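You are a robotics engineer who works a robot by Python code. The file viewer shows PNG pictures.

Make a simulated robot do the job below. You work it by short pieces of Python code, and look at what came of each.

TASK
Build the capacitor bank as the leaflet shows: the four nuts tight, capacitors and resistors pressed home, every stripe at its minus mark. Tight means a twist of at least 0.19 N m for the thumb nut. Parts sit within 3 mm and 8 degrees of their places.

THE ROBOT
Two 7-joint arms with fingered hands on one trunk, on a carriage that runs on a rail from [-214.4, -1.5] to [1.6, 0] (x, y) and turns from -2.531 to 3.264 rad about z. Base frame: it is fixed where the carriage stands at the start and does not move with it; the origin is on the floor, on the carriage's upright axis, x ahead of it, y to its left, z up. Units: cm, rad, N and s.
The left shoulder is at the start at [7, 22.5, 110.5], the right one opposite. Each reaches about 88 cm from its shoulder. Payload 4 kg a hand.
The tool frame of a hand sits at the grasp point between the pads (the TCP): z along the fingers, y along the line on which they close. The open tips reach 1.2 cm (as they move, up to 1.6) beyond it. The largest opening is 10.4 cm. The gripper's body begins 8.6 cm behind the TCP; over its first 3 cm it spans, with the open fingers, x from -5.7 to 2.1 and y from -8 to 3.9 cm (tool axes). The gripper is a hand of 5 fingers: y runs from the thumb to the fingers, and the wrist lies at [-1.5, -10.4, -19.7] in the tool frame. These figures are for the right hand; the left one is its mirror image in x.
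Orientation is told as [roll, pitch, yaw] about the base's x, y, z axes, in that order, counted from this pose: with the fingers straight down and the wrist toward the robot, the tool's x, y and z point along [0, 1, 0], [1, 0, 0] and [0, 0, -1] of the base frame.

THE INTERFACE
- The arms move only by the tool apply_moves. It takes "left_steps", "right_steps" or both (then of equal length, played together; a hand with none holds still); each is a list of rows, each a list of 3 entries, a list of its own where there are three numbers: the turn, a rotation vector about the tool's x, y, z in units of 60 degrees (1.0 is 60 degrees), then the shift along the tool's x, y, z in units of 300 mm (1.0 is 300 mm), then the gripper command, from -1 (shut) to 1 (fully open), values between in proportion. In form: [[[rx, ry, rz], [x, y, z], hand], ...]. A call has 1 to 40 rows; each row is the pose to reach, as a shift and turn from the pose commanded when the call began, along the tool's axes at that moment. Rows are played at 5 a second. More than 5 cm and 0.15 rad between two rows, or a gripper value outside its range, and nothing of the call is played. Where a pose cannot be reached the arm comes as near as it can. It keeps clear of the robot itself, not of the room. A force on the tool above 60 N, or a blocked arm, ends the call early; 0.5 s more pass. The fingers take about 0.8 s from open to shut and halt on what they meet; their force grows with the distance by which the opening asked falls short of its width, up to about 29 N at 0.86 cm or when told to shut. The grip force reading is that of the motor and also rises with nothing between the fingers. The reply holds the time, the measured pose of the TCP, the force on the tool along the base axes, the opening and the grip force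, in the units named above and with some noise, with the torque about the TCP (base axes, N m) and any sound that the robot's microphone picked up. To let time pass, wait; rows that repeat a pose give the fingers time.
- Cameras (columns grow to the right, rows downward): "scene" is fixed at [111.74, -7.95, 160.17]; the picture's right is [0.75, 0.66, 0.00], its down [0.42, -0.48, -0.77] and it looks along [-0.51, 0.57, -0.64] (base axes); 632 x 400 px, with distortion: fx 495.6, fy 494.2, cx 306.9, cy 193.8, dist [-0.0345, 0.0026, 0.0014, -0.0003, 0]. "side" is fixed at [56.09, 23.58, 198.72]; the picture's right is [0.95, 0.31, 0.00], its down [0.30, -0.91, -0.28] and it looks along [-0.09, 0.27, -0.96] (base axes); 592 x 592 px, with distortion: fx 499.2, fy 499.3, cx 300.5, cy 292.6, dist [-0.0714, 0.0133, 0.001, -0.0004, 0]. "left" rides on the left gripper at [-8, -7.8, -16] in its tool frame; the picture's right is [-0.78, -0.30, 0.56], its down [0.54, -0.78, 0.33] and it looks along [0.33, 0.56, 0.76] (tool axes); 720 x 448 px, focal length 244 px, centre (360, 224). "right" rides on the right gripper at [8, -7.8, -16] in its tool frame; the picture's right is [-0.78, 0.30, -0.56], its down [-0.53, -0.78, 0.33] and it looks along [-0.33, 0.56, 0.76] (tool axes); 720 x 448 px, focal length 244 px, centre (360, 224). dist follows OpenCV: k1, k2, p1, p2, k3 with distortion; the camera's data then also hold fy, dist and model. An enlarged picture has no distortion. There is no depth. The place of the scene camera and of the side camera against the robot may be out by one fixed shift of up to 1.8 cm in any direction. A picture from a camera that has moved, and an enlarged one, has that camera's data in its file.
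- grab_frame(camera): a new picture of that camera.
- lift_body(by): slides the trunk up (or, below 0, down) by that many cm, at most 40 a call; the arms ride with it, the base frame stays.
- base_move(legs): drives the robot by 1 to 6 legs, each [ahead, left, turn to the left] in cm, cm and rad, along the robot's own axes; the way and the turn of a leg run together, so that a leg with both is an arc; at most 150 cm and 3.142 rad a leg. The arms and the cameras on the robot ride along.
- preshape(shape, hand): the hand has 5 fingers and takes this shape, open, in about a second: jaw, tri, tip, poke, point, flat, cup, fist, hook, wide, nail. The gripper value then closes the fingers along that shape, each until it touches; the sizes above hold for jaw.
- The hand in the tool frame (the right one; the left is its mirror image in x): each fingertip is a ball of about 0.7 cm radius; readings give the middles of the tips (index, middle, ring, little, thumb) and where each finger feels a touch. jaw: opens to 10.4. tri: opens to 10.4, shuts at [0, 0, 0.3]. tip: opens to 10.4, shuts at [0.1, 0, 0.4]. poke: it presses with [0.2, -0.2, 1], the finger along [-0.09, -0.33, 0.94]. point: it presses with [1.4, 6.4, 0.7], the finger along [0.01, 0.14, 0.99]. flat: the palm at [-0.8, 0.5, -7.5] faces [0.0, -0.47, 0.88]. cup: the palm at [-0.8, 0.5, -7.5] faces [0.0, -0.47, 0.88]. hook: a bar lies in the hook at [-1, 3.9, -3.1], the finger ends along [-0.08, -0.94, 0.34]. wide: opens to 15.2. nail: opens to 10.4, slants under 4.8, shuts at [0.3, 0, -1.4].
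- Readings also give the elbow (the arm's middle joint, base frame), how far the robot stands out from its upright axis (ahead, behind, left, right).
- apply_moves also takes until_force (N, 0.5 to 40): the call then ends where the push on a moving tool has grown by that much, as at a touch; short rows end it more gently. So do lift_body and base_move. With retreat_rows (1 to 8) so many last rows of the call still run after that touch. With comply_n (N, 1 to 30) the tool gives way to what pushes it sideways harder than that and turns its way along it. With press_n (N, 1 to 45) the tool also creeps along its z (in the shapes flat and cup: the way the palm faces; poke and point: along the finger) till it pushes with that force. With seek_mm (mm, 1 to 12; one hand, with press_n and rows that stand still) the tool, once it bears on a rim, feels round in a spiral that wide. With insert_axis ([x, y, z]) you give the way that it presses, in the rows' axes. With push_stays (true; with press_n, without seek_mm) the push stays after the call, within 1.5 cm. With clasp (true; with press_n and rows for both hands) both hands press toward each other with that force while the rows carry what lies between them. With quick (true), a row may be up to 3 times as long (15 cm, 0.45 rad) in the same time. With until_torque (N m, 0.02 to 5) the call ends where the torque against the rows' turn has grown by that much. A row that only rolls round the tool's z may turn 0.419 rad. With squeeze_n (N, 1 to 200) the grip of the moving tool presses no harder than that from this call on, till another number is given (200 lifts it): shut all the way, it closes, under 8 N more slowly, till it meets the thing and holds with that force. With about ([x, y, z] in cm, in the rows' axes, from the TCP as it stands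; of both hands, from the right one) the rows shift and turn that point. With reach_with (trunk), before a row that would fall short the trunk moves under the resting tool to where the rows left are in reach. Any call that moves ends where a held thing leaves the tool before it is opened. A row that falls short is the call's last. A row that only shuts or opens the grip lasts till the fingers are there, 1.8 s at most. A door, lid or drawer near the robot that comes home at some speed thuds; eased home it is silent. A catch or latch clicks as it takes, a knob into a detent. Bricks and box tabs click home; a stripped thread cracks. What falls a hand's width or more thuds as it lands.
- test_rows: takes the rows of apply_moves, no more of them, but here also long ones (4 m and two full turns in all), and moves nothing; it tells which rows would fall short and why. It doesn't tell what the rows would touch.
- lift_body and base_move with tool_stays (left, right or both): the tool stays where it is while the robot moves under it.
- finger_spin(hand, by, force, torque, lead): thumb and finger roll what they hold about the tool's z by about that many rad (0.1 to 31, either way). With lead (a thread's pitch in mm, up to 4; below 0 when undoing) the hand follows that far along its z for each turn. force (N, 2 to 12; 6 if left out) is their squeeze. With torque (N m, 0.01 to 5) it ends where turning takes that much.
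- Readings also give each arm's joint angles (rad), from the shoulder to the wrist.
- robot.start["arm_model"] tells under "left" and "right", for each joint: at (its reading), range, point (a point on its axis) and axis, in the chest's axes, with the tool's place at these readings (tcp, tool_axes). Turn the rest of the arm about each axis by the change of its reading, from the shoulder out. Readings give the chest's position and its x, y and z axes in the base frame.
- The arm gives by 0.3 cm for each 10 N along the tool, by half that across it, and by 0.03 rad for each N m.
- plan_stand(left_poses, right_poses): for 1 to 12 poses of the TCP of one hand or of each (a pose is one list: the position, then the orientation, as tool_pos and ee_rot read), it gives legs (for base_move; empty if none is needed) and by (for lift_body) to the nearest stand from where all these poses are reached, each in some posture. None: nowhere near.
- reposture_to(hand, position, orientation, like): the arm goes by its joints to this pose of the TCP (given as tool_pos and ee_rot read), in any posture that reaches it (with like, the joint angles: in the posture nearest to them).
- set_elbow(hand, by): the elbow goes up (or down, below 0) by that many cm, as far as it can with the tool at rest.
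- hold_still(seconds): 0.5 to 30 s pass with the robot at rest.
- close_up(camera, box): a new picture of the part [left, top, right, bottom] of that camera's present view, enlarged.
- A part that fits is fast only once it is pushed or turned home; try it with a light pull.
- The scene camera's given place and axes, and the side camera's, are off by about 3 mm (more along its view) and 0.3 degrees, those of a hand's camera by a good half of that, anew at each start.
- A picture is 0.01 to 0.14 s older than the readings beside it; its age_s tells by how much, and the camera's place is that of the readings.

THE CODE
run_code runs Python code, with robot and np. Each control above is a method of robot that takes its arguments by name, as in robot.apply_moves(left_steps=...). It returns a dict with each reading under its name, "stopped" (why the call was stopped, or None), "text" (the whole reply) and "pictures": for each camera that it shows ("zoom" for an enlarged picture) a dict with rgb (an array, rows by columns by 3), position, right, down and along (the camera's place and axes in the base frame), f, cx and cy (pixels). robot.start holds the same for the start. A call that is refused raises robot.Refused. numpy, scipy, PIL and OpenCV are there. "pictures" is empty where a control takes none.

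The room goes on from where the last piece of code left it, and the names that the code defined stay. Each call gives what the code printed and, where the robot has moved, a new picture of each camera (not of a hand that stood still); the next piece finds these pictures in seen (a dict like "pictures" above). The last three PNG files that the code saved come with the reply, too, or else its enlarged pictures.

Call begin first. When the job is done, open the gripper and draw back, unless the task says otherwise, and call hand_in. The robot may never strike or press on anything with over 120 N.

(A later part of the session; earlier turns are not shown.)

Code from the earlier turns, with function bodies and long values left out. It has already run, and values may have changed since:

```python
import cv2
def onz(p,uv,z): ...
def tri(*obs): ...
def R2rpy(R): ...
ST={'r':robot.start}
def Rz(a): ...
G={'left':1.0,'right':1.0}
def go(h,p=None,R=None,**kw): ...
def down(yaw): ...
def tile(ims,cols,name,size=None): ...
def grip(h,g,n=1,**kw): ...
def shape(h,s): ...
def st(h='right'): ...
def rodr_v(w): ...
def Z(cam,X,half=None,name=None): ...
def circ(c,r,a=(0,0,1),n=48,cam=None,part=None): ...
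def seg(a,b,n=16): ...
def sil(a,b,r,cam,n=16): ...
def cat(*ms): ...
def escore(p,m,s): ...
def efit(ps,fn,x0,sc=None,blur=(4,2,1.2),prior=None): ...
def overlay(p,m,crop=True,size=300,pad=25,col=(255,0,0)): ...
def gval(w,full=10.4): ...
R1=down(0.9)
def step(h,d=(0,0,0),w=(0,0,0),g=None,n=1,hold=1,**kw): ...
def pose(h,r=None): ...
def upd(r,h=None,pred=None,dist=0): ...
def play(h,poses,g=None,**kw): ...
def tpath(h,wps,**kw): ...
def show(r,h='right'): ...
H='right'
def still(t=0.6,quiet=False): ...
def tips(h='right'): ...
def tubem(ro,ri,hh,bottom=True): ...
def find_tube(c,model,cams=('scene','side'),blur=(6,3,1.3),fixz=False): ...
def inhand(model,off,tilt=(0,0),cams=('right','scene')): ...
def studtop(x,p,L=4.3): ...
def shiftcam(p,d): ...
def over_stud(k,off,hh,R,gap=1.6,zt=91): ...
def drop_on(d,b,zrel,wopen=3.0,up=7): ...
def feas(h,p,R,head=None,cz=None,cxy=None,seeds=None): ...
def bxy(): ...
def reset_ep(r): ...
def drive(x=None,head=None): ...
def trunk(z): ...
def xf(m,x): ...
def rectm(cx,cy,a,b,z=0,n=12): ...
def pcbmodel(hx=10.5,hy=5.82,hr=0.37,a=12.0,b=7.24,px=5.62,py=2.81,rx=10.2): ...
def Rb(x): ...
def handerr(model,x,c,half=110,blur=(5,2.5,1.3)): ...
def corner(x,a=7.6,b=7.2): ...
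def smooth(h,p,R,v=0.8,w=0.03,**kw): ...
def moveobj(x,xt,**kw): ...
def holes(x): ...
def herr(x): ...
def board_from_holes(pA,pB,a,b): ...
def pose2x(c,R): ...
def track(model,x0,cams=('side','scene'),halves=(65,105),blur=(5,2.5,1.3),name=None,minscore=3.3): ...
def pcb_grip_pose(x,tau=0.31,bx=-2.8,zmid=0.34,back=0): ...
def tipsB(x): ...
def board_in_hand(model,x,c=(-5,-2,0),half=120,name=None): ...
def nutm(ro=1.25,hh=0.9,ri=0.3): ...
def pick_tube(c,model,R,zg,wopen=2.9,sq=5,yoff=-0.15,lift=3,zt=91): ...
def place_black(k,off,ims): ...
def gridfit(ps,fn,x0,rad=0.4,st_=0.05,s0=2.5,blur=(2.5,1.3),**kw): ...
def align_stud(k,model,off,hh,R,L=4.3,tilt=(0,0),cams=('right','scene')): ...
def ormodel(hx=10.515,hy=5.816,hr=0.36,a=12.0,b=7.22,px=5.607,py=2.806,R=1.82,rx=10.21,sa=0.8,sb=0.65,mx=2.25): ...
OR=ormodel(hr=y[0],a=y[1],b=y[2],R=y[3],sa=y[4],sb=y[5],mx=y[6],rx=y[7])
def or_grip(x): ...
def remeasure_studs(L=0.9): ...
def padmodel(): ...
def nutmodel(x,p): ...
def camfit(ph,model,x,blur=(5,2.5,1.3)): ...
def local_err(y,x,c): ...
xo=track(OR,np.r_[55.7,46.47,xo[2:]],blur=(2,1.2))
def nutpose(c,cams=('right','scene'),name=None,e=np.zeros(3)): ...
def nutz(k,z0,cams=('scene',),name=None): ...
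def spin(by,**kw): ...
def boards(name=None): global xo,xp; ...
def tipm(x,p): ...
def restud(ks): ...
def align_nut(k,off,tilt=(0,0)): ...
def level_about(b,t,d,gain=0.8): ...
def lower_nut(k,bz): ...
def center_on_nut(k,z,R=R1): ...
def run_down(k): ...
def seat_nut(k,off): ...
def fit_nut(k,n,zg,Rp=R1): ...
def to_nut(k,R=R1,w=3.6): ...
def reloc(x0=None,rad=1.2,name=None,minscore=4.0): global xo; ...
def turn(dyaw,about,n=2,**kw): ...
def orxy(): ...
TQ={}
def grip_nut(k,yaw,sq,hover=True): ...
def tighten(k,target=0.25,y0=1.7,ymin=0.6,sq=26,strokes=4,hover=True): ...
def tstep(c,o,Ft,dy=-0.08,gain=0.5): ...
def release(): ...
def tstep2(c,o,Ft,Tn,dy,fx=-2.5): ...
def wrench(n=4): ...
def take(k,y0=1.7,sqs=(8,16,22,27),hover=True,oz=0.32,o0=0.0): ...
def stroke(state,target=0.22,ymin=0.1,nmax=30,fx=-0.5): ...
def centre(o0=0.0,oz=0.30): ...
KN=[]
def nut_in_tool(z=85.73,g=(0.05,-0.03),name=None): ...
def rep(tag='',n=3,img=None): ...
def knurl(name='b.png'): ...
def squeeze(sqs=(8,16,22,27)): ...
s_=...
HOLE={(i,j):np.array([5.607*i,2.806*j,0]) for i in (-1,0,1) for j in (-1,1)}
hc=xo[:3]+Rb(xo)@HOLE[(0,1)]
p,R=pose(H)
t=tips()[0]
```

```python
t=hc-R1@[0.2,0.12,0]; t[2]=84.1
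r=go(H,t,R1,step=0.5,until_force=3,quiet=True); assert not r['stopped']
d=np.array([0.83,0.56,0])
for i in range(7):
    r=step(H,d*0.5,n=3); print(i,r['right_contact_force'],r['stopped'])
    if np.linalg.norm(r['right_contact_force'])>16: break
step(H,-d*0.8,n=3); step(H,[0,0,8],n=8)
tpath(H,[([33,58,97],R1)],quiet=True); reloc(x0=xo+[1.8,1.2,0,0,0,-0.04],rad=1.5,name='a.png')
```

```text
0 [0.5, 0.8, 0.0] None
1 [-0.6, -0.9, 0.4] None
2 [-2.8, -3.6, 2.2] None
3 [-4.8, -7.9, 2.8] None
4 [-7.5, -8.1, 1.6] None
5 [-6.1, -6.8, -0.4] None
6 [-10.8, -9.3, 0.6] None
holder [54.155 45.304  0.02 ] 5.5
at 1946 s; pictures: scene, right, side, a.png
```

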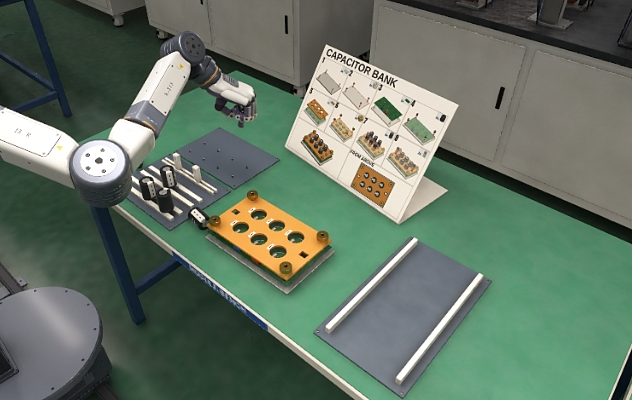

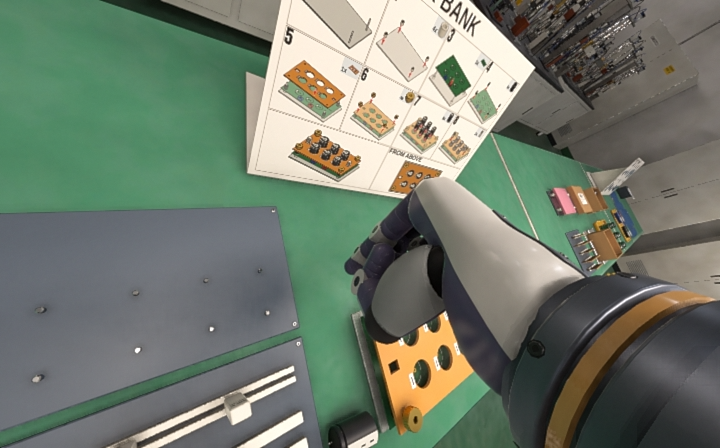

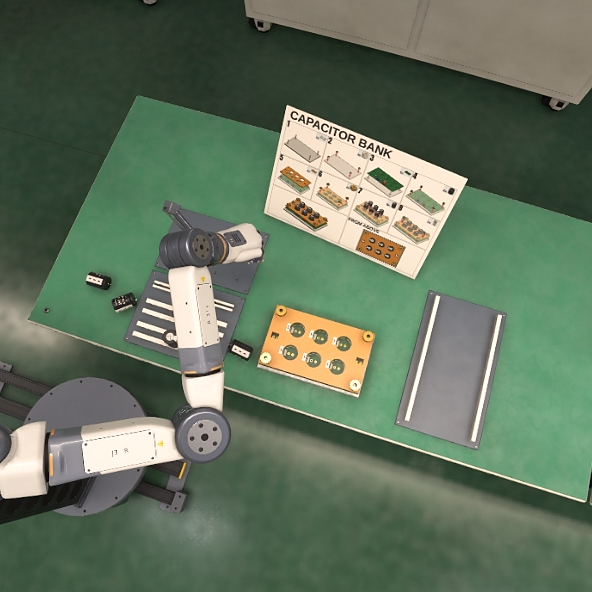

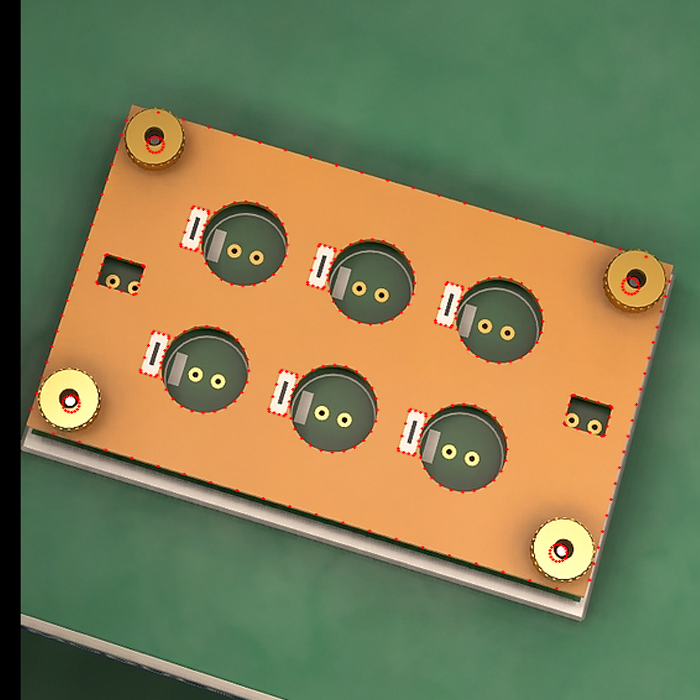

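```python
hc=xo[:3]+Rb(xo)@HOLE[(0,1)]; t=hc-R1@[0.2,0.12,0]; t[2]=84.1
tpath(H,[([t[0],t[1],92],R1),(t+[0,0,2.5],R1)],quiet=True)
r=go(H,t,R1,step=0.5,until_force=3,quiet=True); assert not r['stopped']
d=np.array([0.9,0.43,0])
for i in range(9):
    r=step(H,d*0.5,n=3); print(i,r['right_contact_force'],r['stopped'])
    if np.linalg.norm(r['right_contact_force'])>18: break
step(H,-d*2.0,n=4); step(H,[0,0,8],n=8)
tpath(H,[([33,58,97],R1)],quiet=True); reloc(x0=xo+[1.5,0.8,0,0,0,-0.04],rad=1.5)
```

```text
0 [0.5, 1.0, 0.0] None
1 [-0.1, -0.4, -0.8] None
2 [-3.0, -0.9, 0.7] None
3 [-6.0, 1.3, 1.8] None
4 [-6.5, -0.6, -0.8] None
5 [-10.5, -1.8, -1.4] None
6 [-11.0, -3.4, -2.1] None
7 [-11.2, -5.0, -2.7] None
8 [-10.4, -4.4, -1.1] None
holder [55.764 45.906 -0.038] 5.48
at 1966 s; pictures: scene, side, 2776_zoom.png
```

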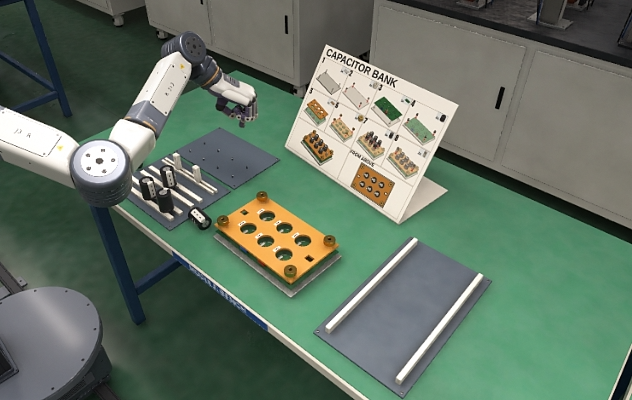

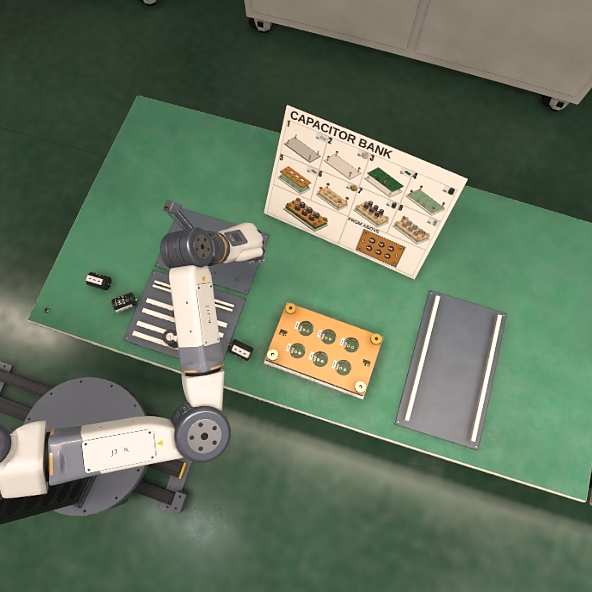

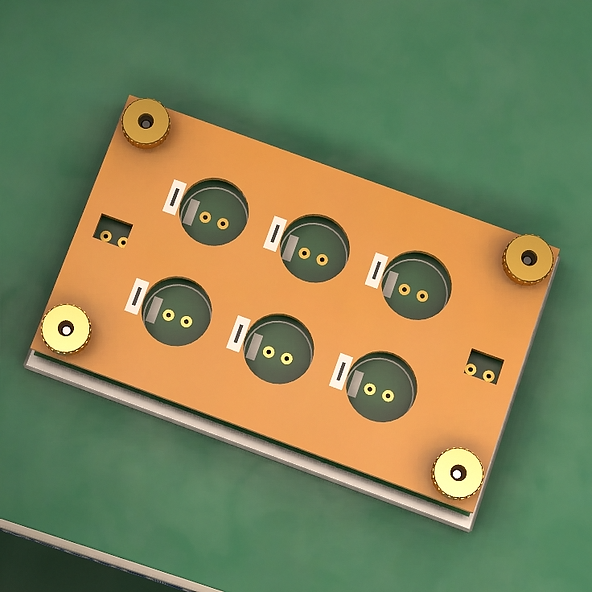

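```python
shape(H,'tip'); grip(H,gval(3.9),n=4)
KN.clear()
s_=take('BL',y0=0.62,sqs=(8,16,22,27),o0=0.0,oz=0.31)
for i in range(3):
    if s_ is None: centre(0.0,0.31); s_=squeeze()
if s_: TQ['BL']=stroke(s_,target=0.225,ymin=0.0); print(TQ); rep('open'); knurl(); step(H,[0,0,5],n=5)
```

```text
seen [ 0.   -0.11  0.  ] 3.6
   al [-0.06 -0.02  0.51] 4.0
   al [ 0.02 -0.11  0.32] 4.1
   al [ 0.04 -0.02  0.31] 4.0
sq8 yaw 0.61 Tn -0.030 Ft [-0.5  0.3 -0.3] nut [ 0.05 -0.    0.3 ] 8.0
sq16 yaw 0.61 Tn -0.070 Ft [-1.1 -1.   0. ] nut [0.07 0.02 0.29] 15.8
sq22 yaw 0.61 Tn -0.025 Ft [-0.9 -0.4  0. ] nut [ 0.05 -0.    0.28] 22.1
sq27 yaw 0.61 Tn -0.035 Ft [-0.6 -0.9 -0.2] nut [0.05 0.02 0.28] 27.0
[-0.02] yaw 0.55 Tn -0.013 Ft [ 0.3 -0.8 -0. ] nut [-0.04  0.05  0.37] 27.1
[0.08] yaw 0.50 Tn 0.076 Ft [ 2.  -1.3  1.5] nut [-0.02  0.04  0.41] 27.0
[0.13] yaw 0.44 Tn 0.132 Ft [0.7 1.2 1.2] nut [-0.05  0.08  0.42] 27.0
[0.15] yaw 0.40 Tn 0.178 Ft [-0.6 -1.2 -0. ] nut [-0.08  0.08  0.42] 26.9
[0.14] yaw 0.36 Tn 0.198 Ft [-2.2 -1.6 -0. ] nut [0.01 0.07 0.42] 27.0
[0.21] yaw 0.32 Tn 0.170 Ft [ 0.4 -1.   0.4] nut [-0.04  0.09  0.4 ] 27.0
[0.19] yaw 0.28 Tn 0.183 Ft [ 2.4 -2.3  0.8] nut [-0.06  0.07  0.38] 27.4
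[0.19] yaw 0.24 Tn 0.163 Ft [3.4 0.1 0.1] nut [-0.11  0.11  0.41] 26.6
[0.19] yaw 0.20 Tn 0.200 Ft [ 3.4 -0.4  0.5] nut [-0.12  0.1   0.42] 27.3
[0.21] yaw 0.16 Tn 0.241 Ft [-0.  -1.2  0.3] nut [-0.11  0.07  0.39] 26.8
[0.24] yaw 0.13 Tn 0.228 Ft [-0.5 -0.8 -0.2] nut [-0.1   0.09  0.4 ] 27.4
[0.27] yaw 0.09 Tn 0.251 Ft [1.9 1.8 0.1] nut [-0.03  0.09  0.36] 27.3
{'BL': np.float64(0.23953045709248988), 'FL': np.float64(0.23324507879154105), 'FR': np.float64(0.23160747170741774), 'BR': np.float64(0.2477558652688423)}
open yaw 0.08 Tn 0.020 Ft [-0.2 -0.1 -0.1] nut [0.03 0.18 0.39] 0.0
at 2022 s; pictures: scene, right, side, a.png, b.png
```

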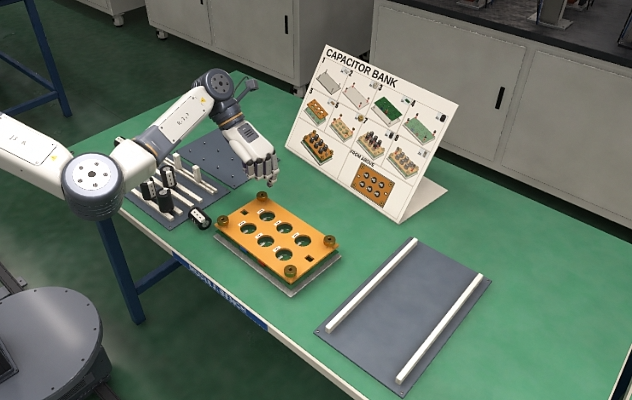

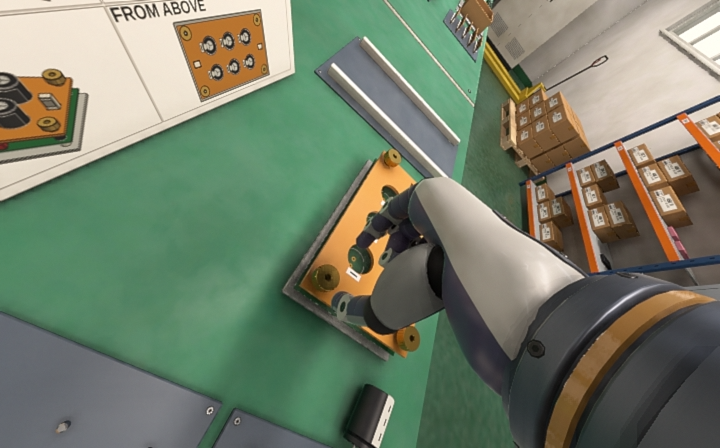

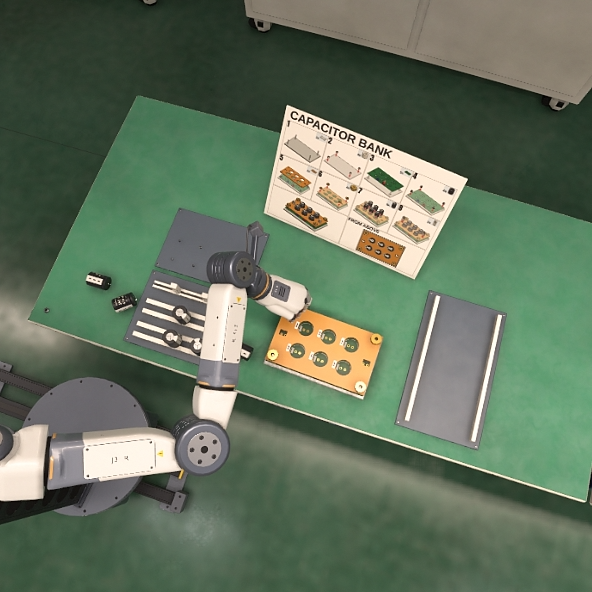

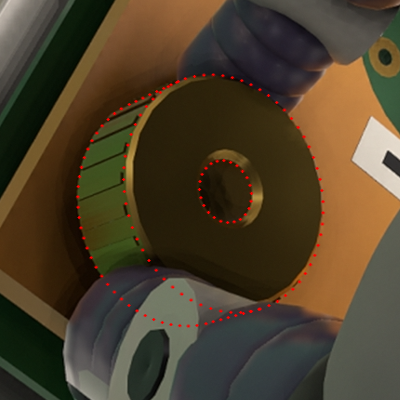

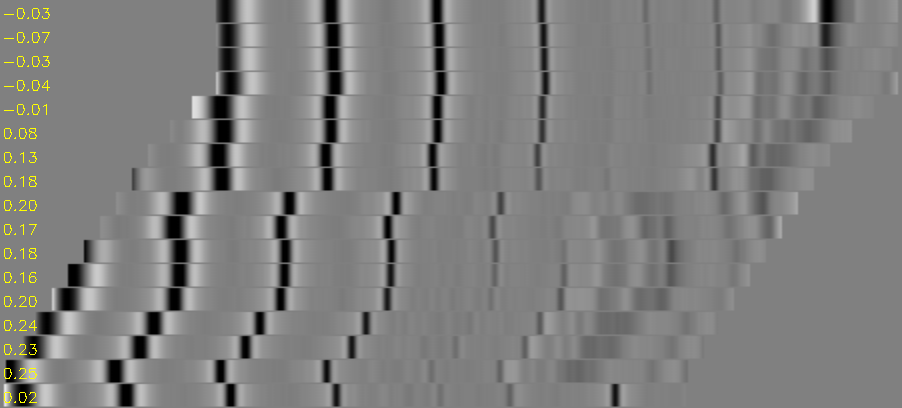

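```python
tpath(H,[([48,52,97],down(0.5)),([60,52,98],R1)],quiet=True)
q1=Z('side',[24,41,85],50); q2=Z('scene',[24,41,83],45); q3=Z('side',[2,43,82],40); q4=Z('scene',[2,43,82],30); q5=Z('side',[37.5,38,82],25); q6=Z('scene',[37.5,38,82],20)
tile([q1['rgb'],cv2.resize(q2['rgb'],(935,592))],2,'a.png')
tile([q3['rgb'],cv2.resize(q4['rgb'],(935,592))],2,'b.png')
tile([q5['rgb'],cv2.resize(q6['rgb'],(935,592))],2,'c.png')
```

```text
at 2024 s; pictures: scene, right, side, a.png, b.png, c.png
```

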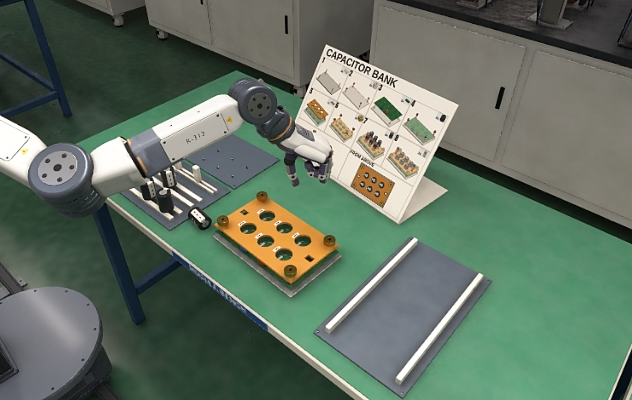

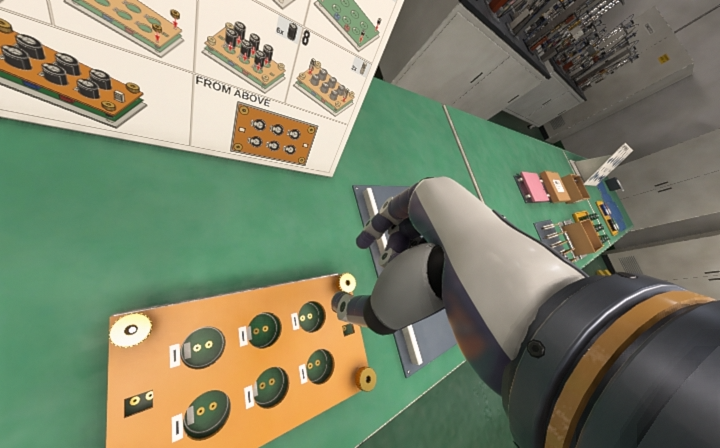

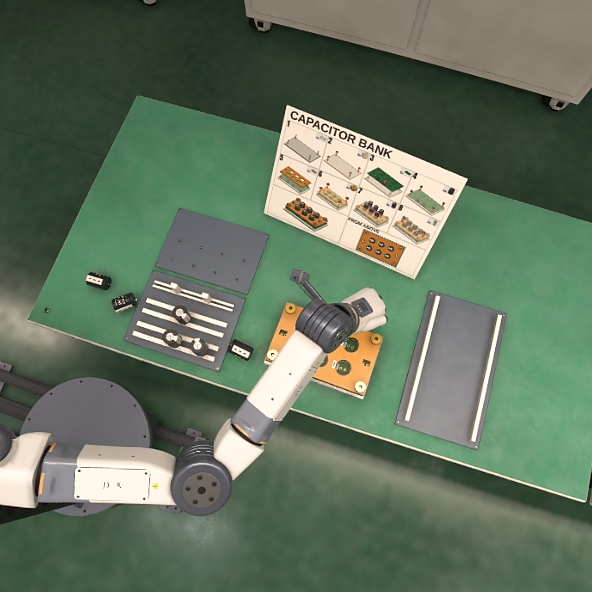

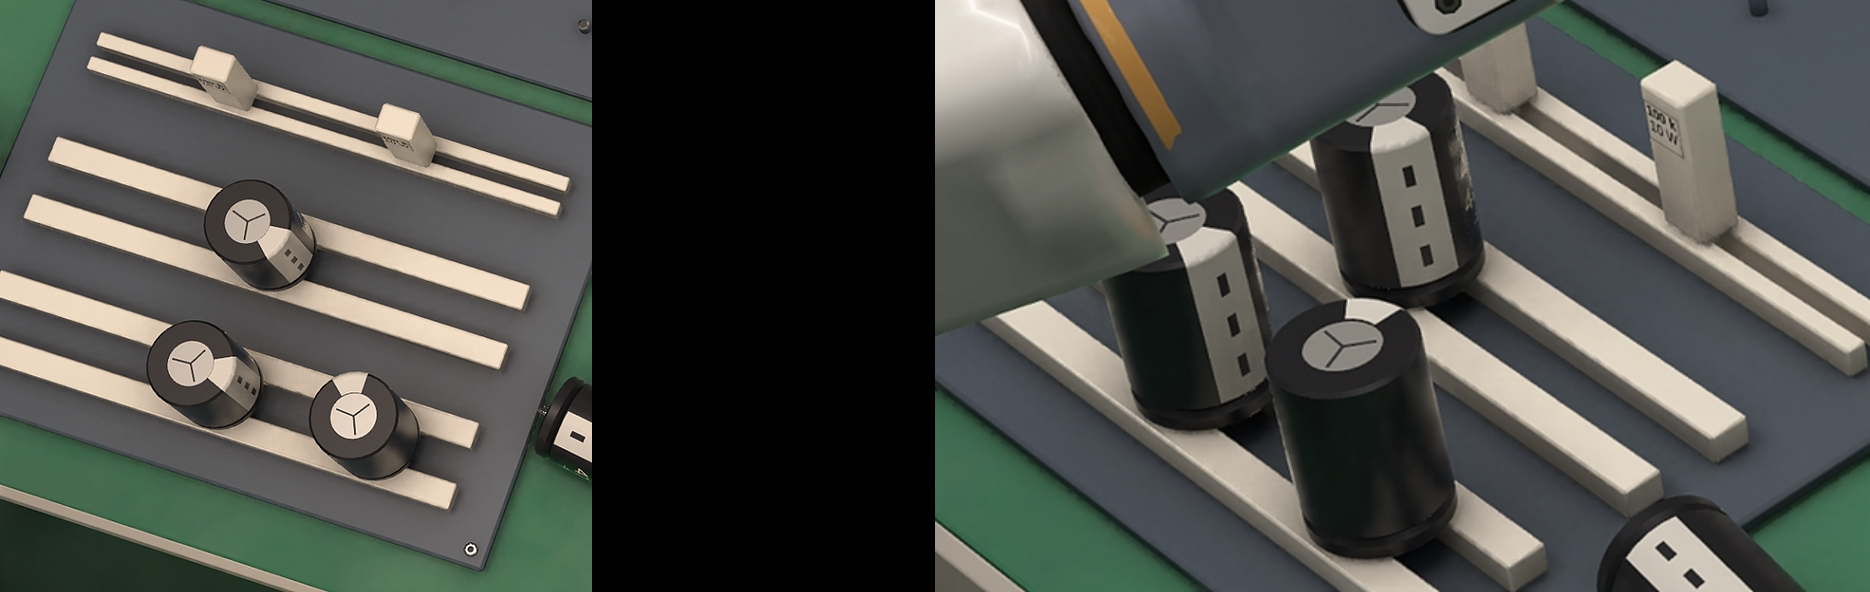

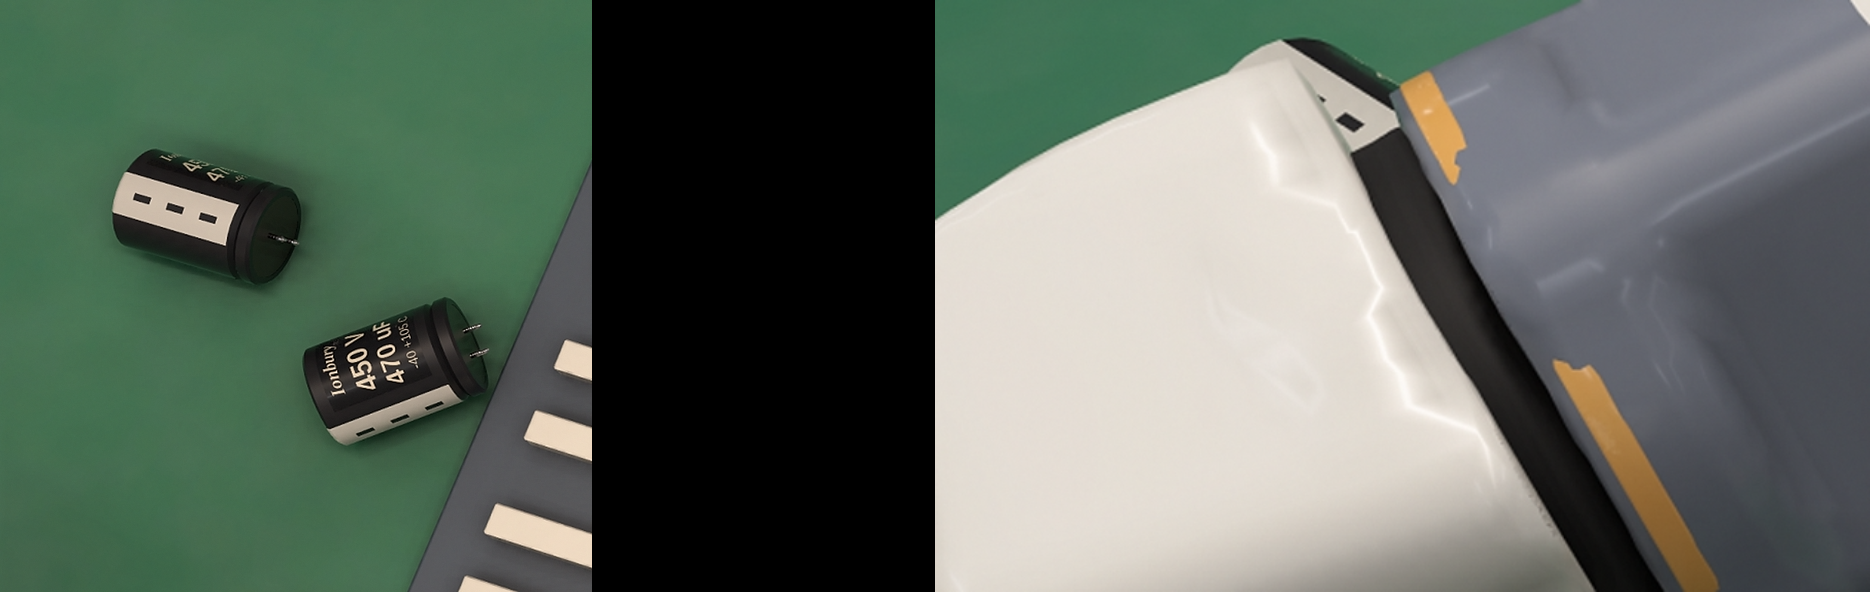

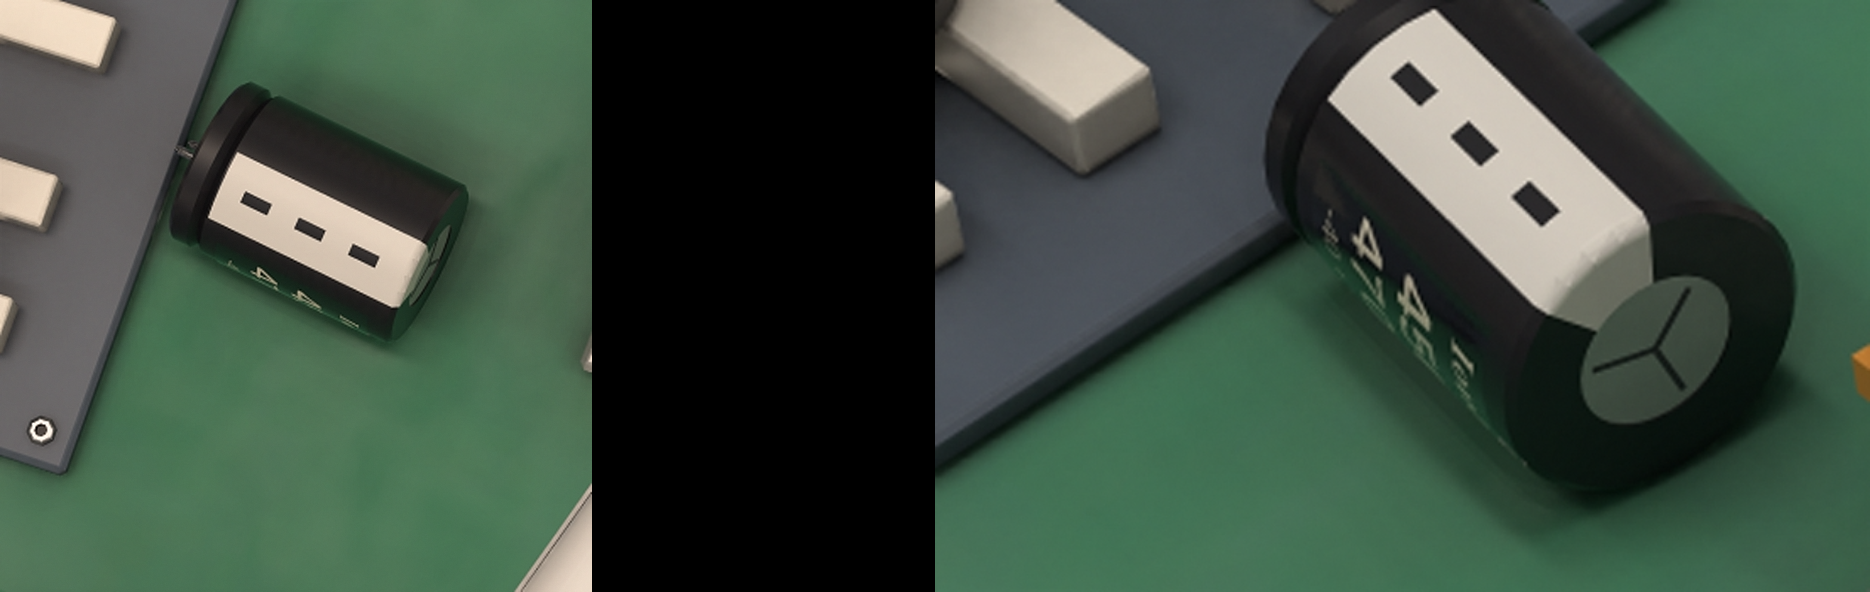

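```python
CD=dict(r=1.75,h=4.8,ri=0.9,w=0.42,sl=4.1,e=0.08)
def capm(c,Rc,p,D=None,bottom=True,dmax=9):
    D=D or CD; c=np.array(c,float); a=Rc[:,2]; r=D['r']; v=p['position']-c; ms=[]
    rad=lambda t:Rc@[np.cos(t),np.sin(t),0]; b=c-a*min(D['h'],dmax)
    if v@a>0.5:
        ms+=[circ(c,D['ri'],a,n=40),circ(c-a*D['e']*0.5,r-D['e']*0.4,a,cam=p,part='far',n=64)]
        for s in(1,-1): ms.append(seg(c+rad(s*D['w'])*(D['ri']+0.05),c+rad(s*D['w'])*(r-0.12),14))
    ms.append(sil(c-a*0.2,b+a*0.2,r,p,20))
    vr=v-a*(v@a); vr/=np.linalg.norm(vr)
    for s in(1,-1):
        if rad(s*D['w'])@vr>0.3: ms.append(seg(c+rad(s*D['w'])*r-a*0.2,c+rad(s*D['w'])*r-a*min(D['sl']-0.05,dmax),20))
    if dmax>D['sl'] and rad(0)@vr>0.3:
        t=np.linspace(-D['w'],D['w'],10)*0.9; ms.append((np.array([c+rad(u)*r-a*D['sl'] for u in t]),np.array([rad(u+np.pi/2) for u in t])))
    if bottom and dmax>D['h']: ms.append(circ(b+a*D['e']*0.5,r-D['e']*0.4,a,cam=p,part='near' if v@a>0.5 else 'far',n=48))
    return cat(*ms)
ps=[q1,q2]
f=lambda y,p:capm(y[:3],Rz(y[3]),p,dict(r=y[4],h=y[5],ri=y[6],w=y[7],sl=4.1,e=0.08))
cB=tri((q1,(353,416)),(q2,(408*720/935,347*448/592))); print(cB)
cB=np.array(cB[0] if isinstance(cB,tuple) else cB)
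x,s=efit(ps,f,[*cB[:3],1.95,1.75,4.8,0.9,0.42],blur=(6,3,1.5)); print(x,s)
tile([overlay(q,f(x,q),size=600) for q in ps],2,'a.png')
```

```text
(array([27.921, 37.636, 84.131]), [0.533, 0.533])
[28.181 36.958 86.238  2.037  1.76   4.969  0.894  0.416] 6.136677149599972
at 2024 s; pictures: a.png
```

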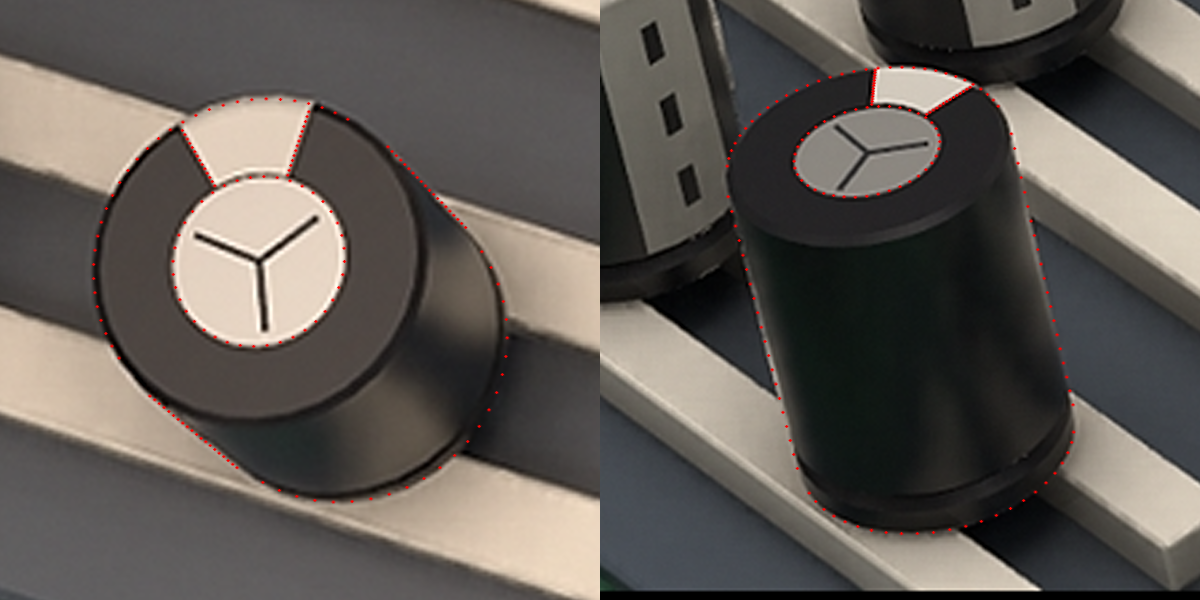

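```python
CD=dict(r=1.755,h=4.98,ri=0.894,w=0.416,sl=4.2,e=0.08)
CAP={'B':(x[:3].copy(),Rz(x[3]))}
def fit_stand(ps,c0,psi0,z=86.24,blur=(8,4,1.5)):
    f=lambda y,p:capm([y[0],y[1],z],Rz(y[2]),p); y,s=efit(ps,f,[c0[0],c0[1],psi0],sc=[.1,.1,.1],blur=blur); return np.r_[y[:2],z],y[2],s,[overlay(q,f(y,q),size=400) for q in ps]
ims=[]
for k,uv,ps0 in (('A',(190,363),0.1),('C',(248,221),-0.4)):
    c,psi,s,im=fit_stand([q1],onz(q1,uv,86.24),ps0); CAP[k]=(c,Rz(psi)); print(k,c,psi,s); ims+=im
def lying(y):
    # y: centre x,y of the top face, direction of the axis (towards the top), roll of stripe from straight up
    a=np.array([np.cos(y[2]),np.sin(y[2]),0]); up=np.array([0,0,1.]); sx=up*np.cos(y[3])+np.cross(a,up)*np.sin(y[3])
    return np.array([y[0],y[1],y[4] if len(y)>4 else 81.65]),np.c_[sx,np.cross(a,sx),a]
LY={}
for k,ps,uvt,uvb,ro in (('D',[q5,q6],(430,265),(222,162),0.5),('E',[q3],(328,396),(458,346),-1.3),('F',[q3],(143,198),(272,237),-0.3)):
    t=onz(ps[0],uvt,81.65); b=onz(ps[0],uvb,81.65); an=np.arctan2(*(t-b)[[1,0]])
    f=lambda y,p:capm(*lying(y),p)
    best=max((sum(escore(q,f([t[0],t[1],an,r_],q),6) for q in ps),r_) for r_ in np.arange(-2,2,0.1))
    y,s=efit(ps,f,[t[0],t[1],an,best[1]]+([81.65] if len(ps)>1 else []),sc=[.1,.1,.03,.1,.1][:3+len(ps)],blur=(8,4,1.5)); print(k,y,s); LY[k]=y; CAP[k]=lying(y); ims+=[overlay(q,f(y,q),size=400) for q in ps]
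tile(ims,3,'a.png')
```

```text
A [21.365 36.918 86.24 ] 0.061872761385562525 5.94831687966961
C [21.325 42.933 86.24 ] -0.31110337695576373 5.963033512962523
D [39.655 39.4   -0.131  0.32  81.576] 4.964302496733528
E [ 4.128 40.209 -2.441 -1.417] 5.841984932093924
F [-4.833 44.737 -3.116 -0.193] 5.727283990529211
at 2024 s; pictures: a.png
```

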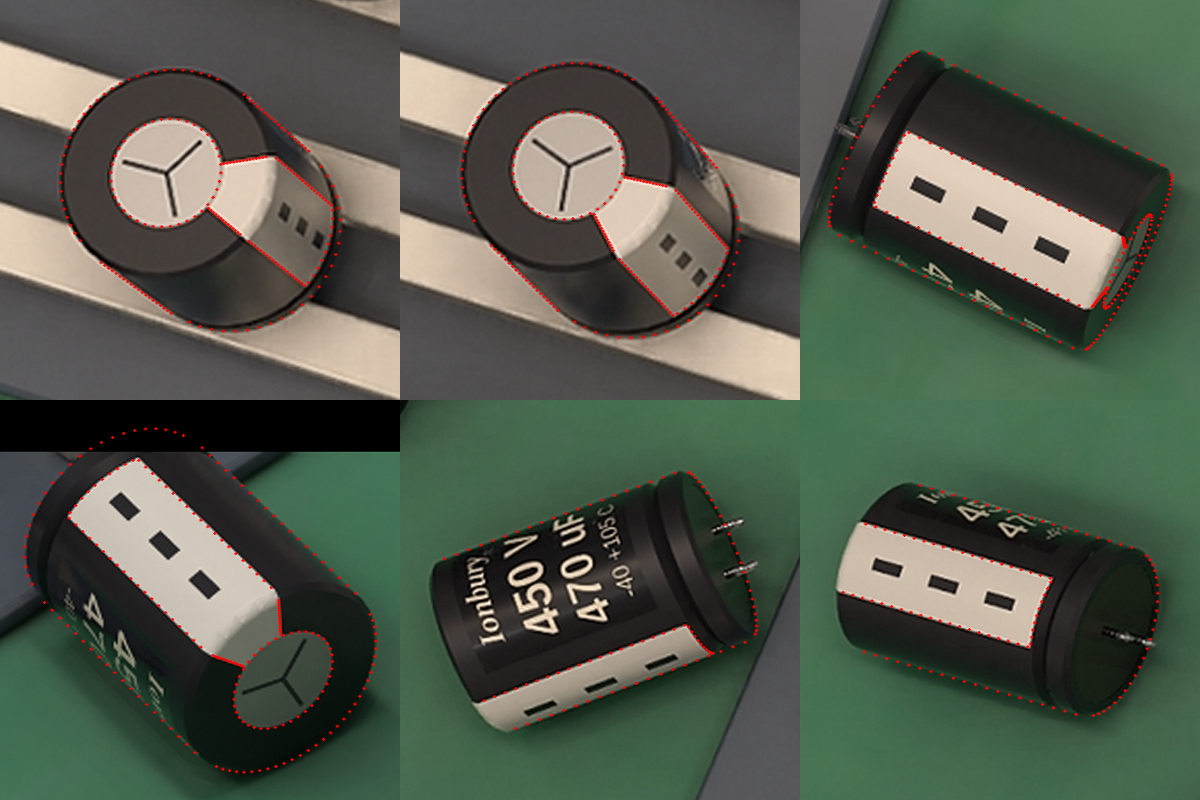

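```python
print(len(OR[0]))
for bx in (-12,-25,-35):
  for k in 'ABC':
    print(bx,k,[(y,(lambda o:o and o[0])(feas(H,np.r_[CAP[k][0][:2],85.6],down(y),1.5,118.5,(bx,0)))) for y in (-0.4,0.0,0.4,0.8,1.2,1.6,2.0,2.4,2.8)])
```

```text
416
-12 A [(-0.4, None), (0.0, 0.15), (0.4, 0.17), (0.8, 0.08), (1.2, 0.07), (1.6, 0.11), (2.0, 0.22), (2.4, 0.35), (2.8, 0.49)]
-12 B [(-0.4, 0.09), (0.0, 0.2), (0.4, 0.2), (0.8, 0.15), (1.2, 0.16), (1.6, 0.24), (2.0, 0.36), (2.4, 0.5), (2.8, 0.64)]
-12 C [(-0.4, None), (0.0, 0.23), (0.4, 0.22), (0.8, 0.26), (1.2, 0.24), (1.6, 0.28), (2.0, 0.38), (2.4, 0.52), (2.8, 0.67)]
-25 A [(-0.4, 0.21), (0.0, 0.28), (0.4, 0.28), (0.8, 0.25), (1.2, 0.28), (1.6, 0.38), (2.0, 0.52), (2.4, 0.67), (2.8, 0.67)]
-25 B [(-0.4, 0.24), (0.0, 0.42), (0.4, 0.41), (0.8, 0.39), (1.2, 0.45), (1.6, 0.57), (2.0, 0.73), (2.4, 0.71), (2.8, 0.6)]
-25 C [(-0.4, 0.28), (0.0, 0.28), (0.4, 0.46), (0.8, 0.41), (1.2, 0.43), (1.6, 0.52), (2.0, 0.66), (2.4, 0.83), (2.8, 0.81)]
-35 A [(-0.4, 0.29), (0.0, 0.48), (0.4, 0.48), (0.8, 0.47), (1.2, 0.54), (1.6, 0.67), (2.0, 0.67), (2.4, 0.75), (2.8, 0.58)]
-35 B [(-0.4, 0.41), (0.0, 0.62), (0.4, 0.66), (0.8, 0.67), (1.2, 0.76), (1.6, 0.77), (2.0, 0.58), (2.4, 0.64), (2.8, 0.56)]
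-35 C [(-0.4, 0.28), (0.0, 0.48), (0.4, 0.64), (0.8, 0.62), (1.2, 0.68), (1.6, 0.8), (2.0, 0.93), (2.4, 0.77), (2.8, 0.64)]
at 2024 s; pictures: none, as the robot has not moved
```

```python
tpath(H,[([52,48,99],R1)],quiet=True); drive(-29,1.5)
shape(H,'tri'); grip(H,gval(4.5),n=5)
GO=np.array([0,-0.08,-0.55])   # cap top centre in the tool frame
def hover_cap(k,yaw):
    c,Rc=CAP[k]; R=down(yaw); t=c-R@GO; p,Rr=pose(H)
    r=tpath(H,[([p[0],p[1],max(p[2],92)],Rr),([t[0],t[1],92],R),(t+[0,0,2.6],R)],g=gval(4.5),quiet=True); assert not r['stopped']
    wrench(2); ph=Z('right',c-[0,0,1.5],70); c2,psi,s,im=fit_stand([ph],c,np.arctan2(Rc[1,0],Rc[0,0])); print(k,'seen',(c2-c).round(2),'psi',round(psi,3),round(s,2))
    return c2,psi,s,im
c2,psi,s,im=hover_cap('B',-0.05); tile(im,1,'a.png'); st()
```

```text
base [-29.02   -0.17    1.501] None
B seen [ 0.04 -0.11  0.  ] psi 2.029 5.03
   q [0.375, 1.461, -0.625, 1.951, 0.798, -1.665, 2.03] elbow [27.9, 6.3, 114.47] chest [-29.1, -0.21, 118.44]
at 2035 s; pictures: scene, right, left, side, a.png
```

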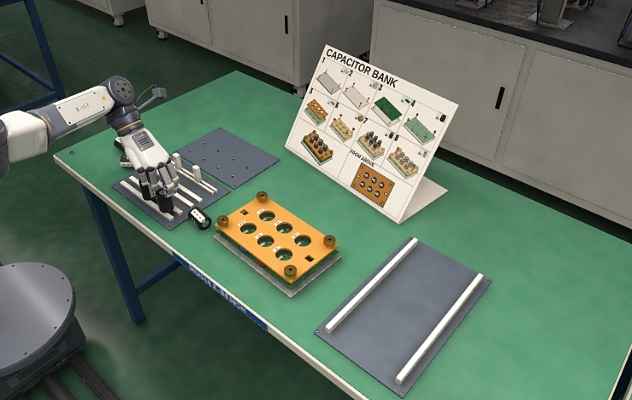

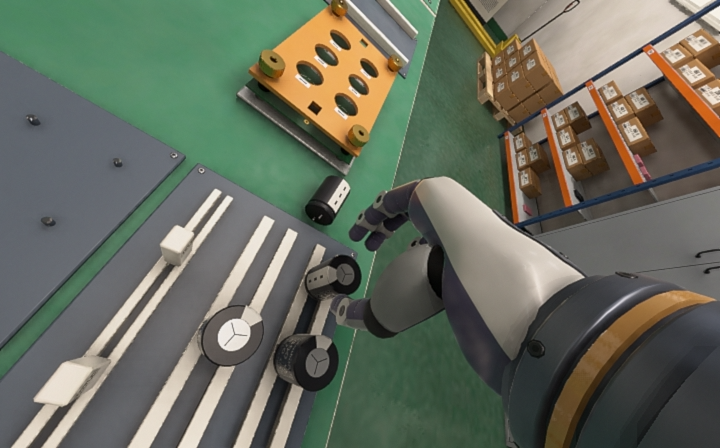

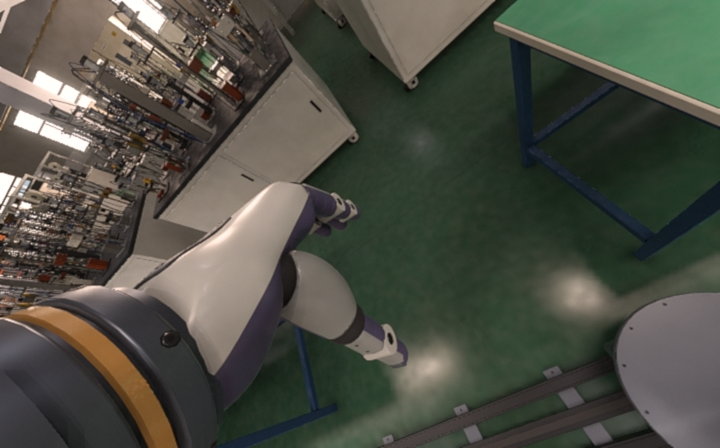

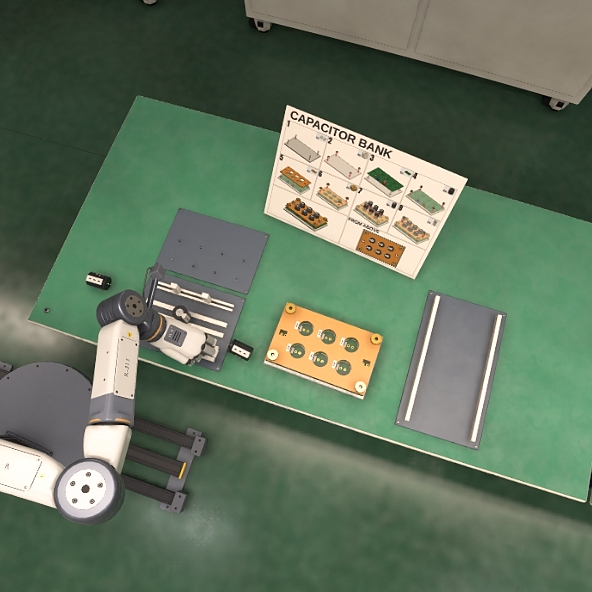

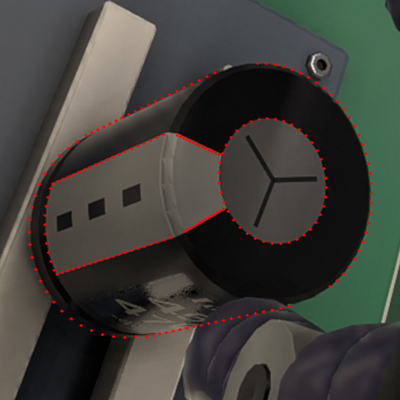

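```python
def capfit(ps,c,Rc,blur=(6,3,1.5),pz=0.3,dmax=9):
    f=lambda y,p:capm(y[:3],rodr_v(y[3:])@Rc,p,dmax=dmax)
    y,s=efit(ps,f,[*c,0,0,0],sc=[.08,.08,.08,.03,.03,.05],blur=blur,prior=lambda y:0.02*((y[2]-c[2])/pz)**2)
    return y[:3],rodr_v(y[3:])@Rc,s,[overlay(q,f(y,q),size=400) for q in ps]
def cstr(c,Rc): return 'top %s tilt %s psi %.3f'%(np.round(c,2),Rc[:2,2].round(3),np.arctan2(Rc[1,0],Rc[0,0]))
HELD={}
def held_now():
    p,R=pose(H); return p+R@HELD['o'],R@HELD['R']
def see_held(cams=('right',),name='a.png',blur=(6,3,1.5)):
    c,Rc=held_now(); m=c-Rc[:,2]*2.3; ps=[Z(k,m,70 if k=='right' else 24) for k in cams]; c,Rc,s,ims=capfit(ps,c,Rc,blur=blur); p,R=pose(H)
    HELD['o']=R.T@(c-p); HELD['R']=R.T@Rc; print('held',cstr(c,Rc),'in tool',HELD['o'].round(2),round(s,2))
    if name: tile(ims,len(ims),name)
    return c,Rc,s
def grab_cap(c2,psi,sq=9):
    R=pose(H)[1]; R=down(R2rpy(R)[2]); r=go(H,c2-R@GO,R,step=0.4,quiet=True,until_force=2); assert not r['stopped']
    for i in range(3):
        wrench(1); ph=Z('right',c2-[0,0,1.5],70); c2,psi,s,im=fit_stand([ph],c2,psi,blur=(4,1.5)); p,R=pose(H); d=R.T@(c2-p)-GO; print('  off',d.round(2),round(s,1))
        if np.abs(d[:2]).max()<0.09: break
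        step(H,R@[d[0],d[1],0]*0.8,hold=2)
    r=grip(H,-1,n=5,squeeze_n=sq); show(r); p,R=pose(H); HELD['o']=R.T@(c2-p); HELD['R']=R.T@Rz(psi)
grab_cap(c2,psi); see_held()
r=step(H,[0,0,1.5],n=5); r=step(H,[0,0,5.5],n=6); print(wrench(4)); see_held(('right','scene'))
```

```text
off [0.04 0.06 0.  ] 5.0
t=2039.5 right p=[28.17 36.81 85.72] rpy=[ 0.003  0.    -0.045] F=[-0.17, 0.07, 0.21] T=[0.04, -0.07, 0.0] w=2.77 gf=8.8
   right_touch: [[0.74, 1.5, 0.42], [-0.68, 1.54, 0.38], -, -, [0.0, -1.81, 0.31]]
held top [28.28 36.77 86.09] tilt [ 0.007 -0.008] psi 2.046 in tool [-0.05  0.06 -0.39] 4.87
(array([ 0.067,  0.23 , -0.805]), array([-0.015, -0.013, -0.003]))
held top [28.29 36.85 93.33] tilt [0.009 0.006] psi 2.046 in tool [ 0.01  0.01 -0.49] 4.01
at 2044 s; pictures: scene, right, side, a.png
```

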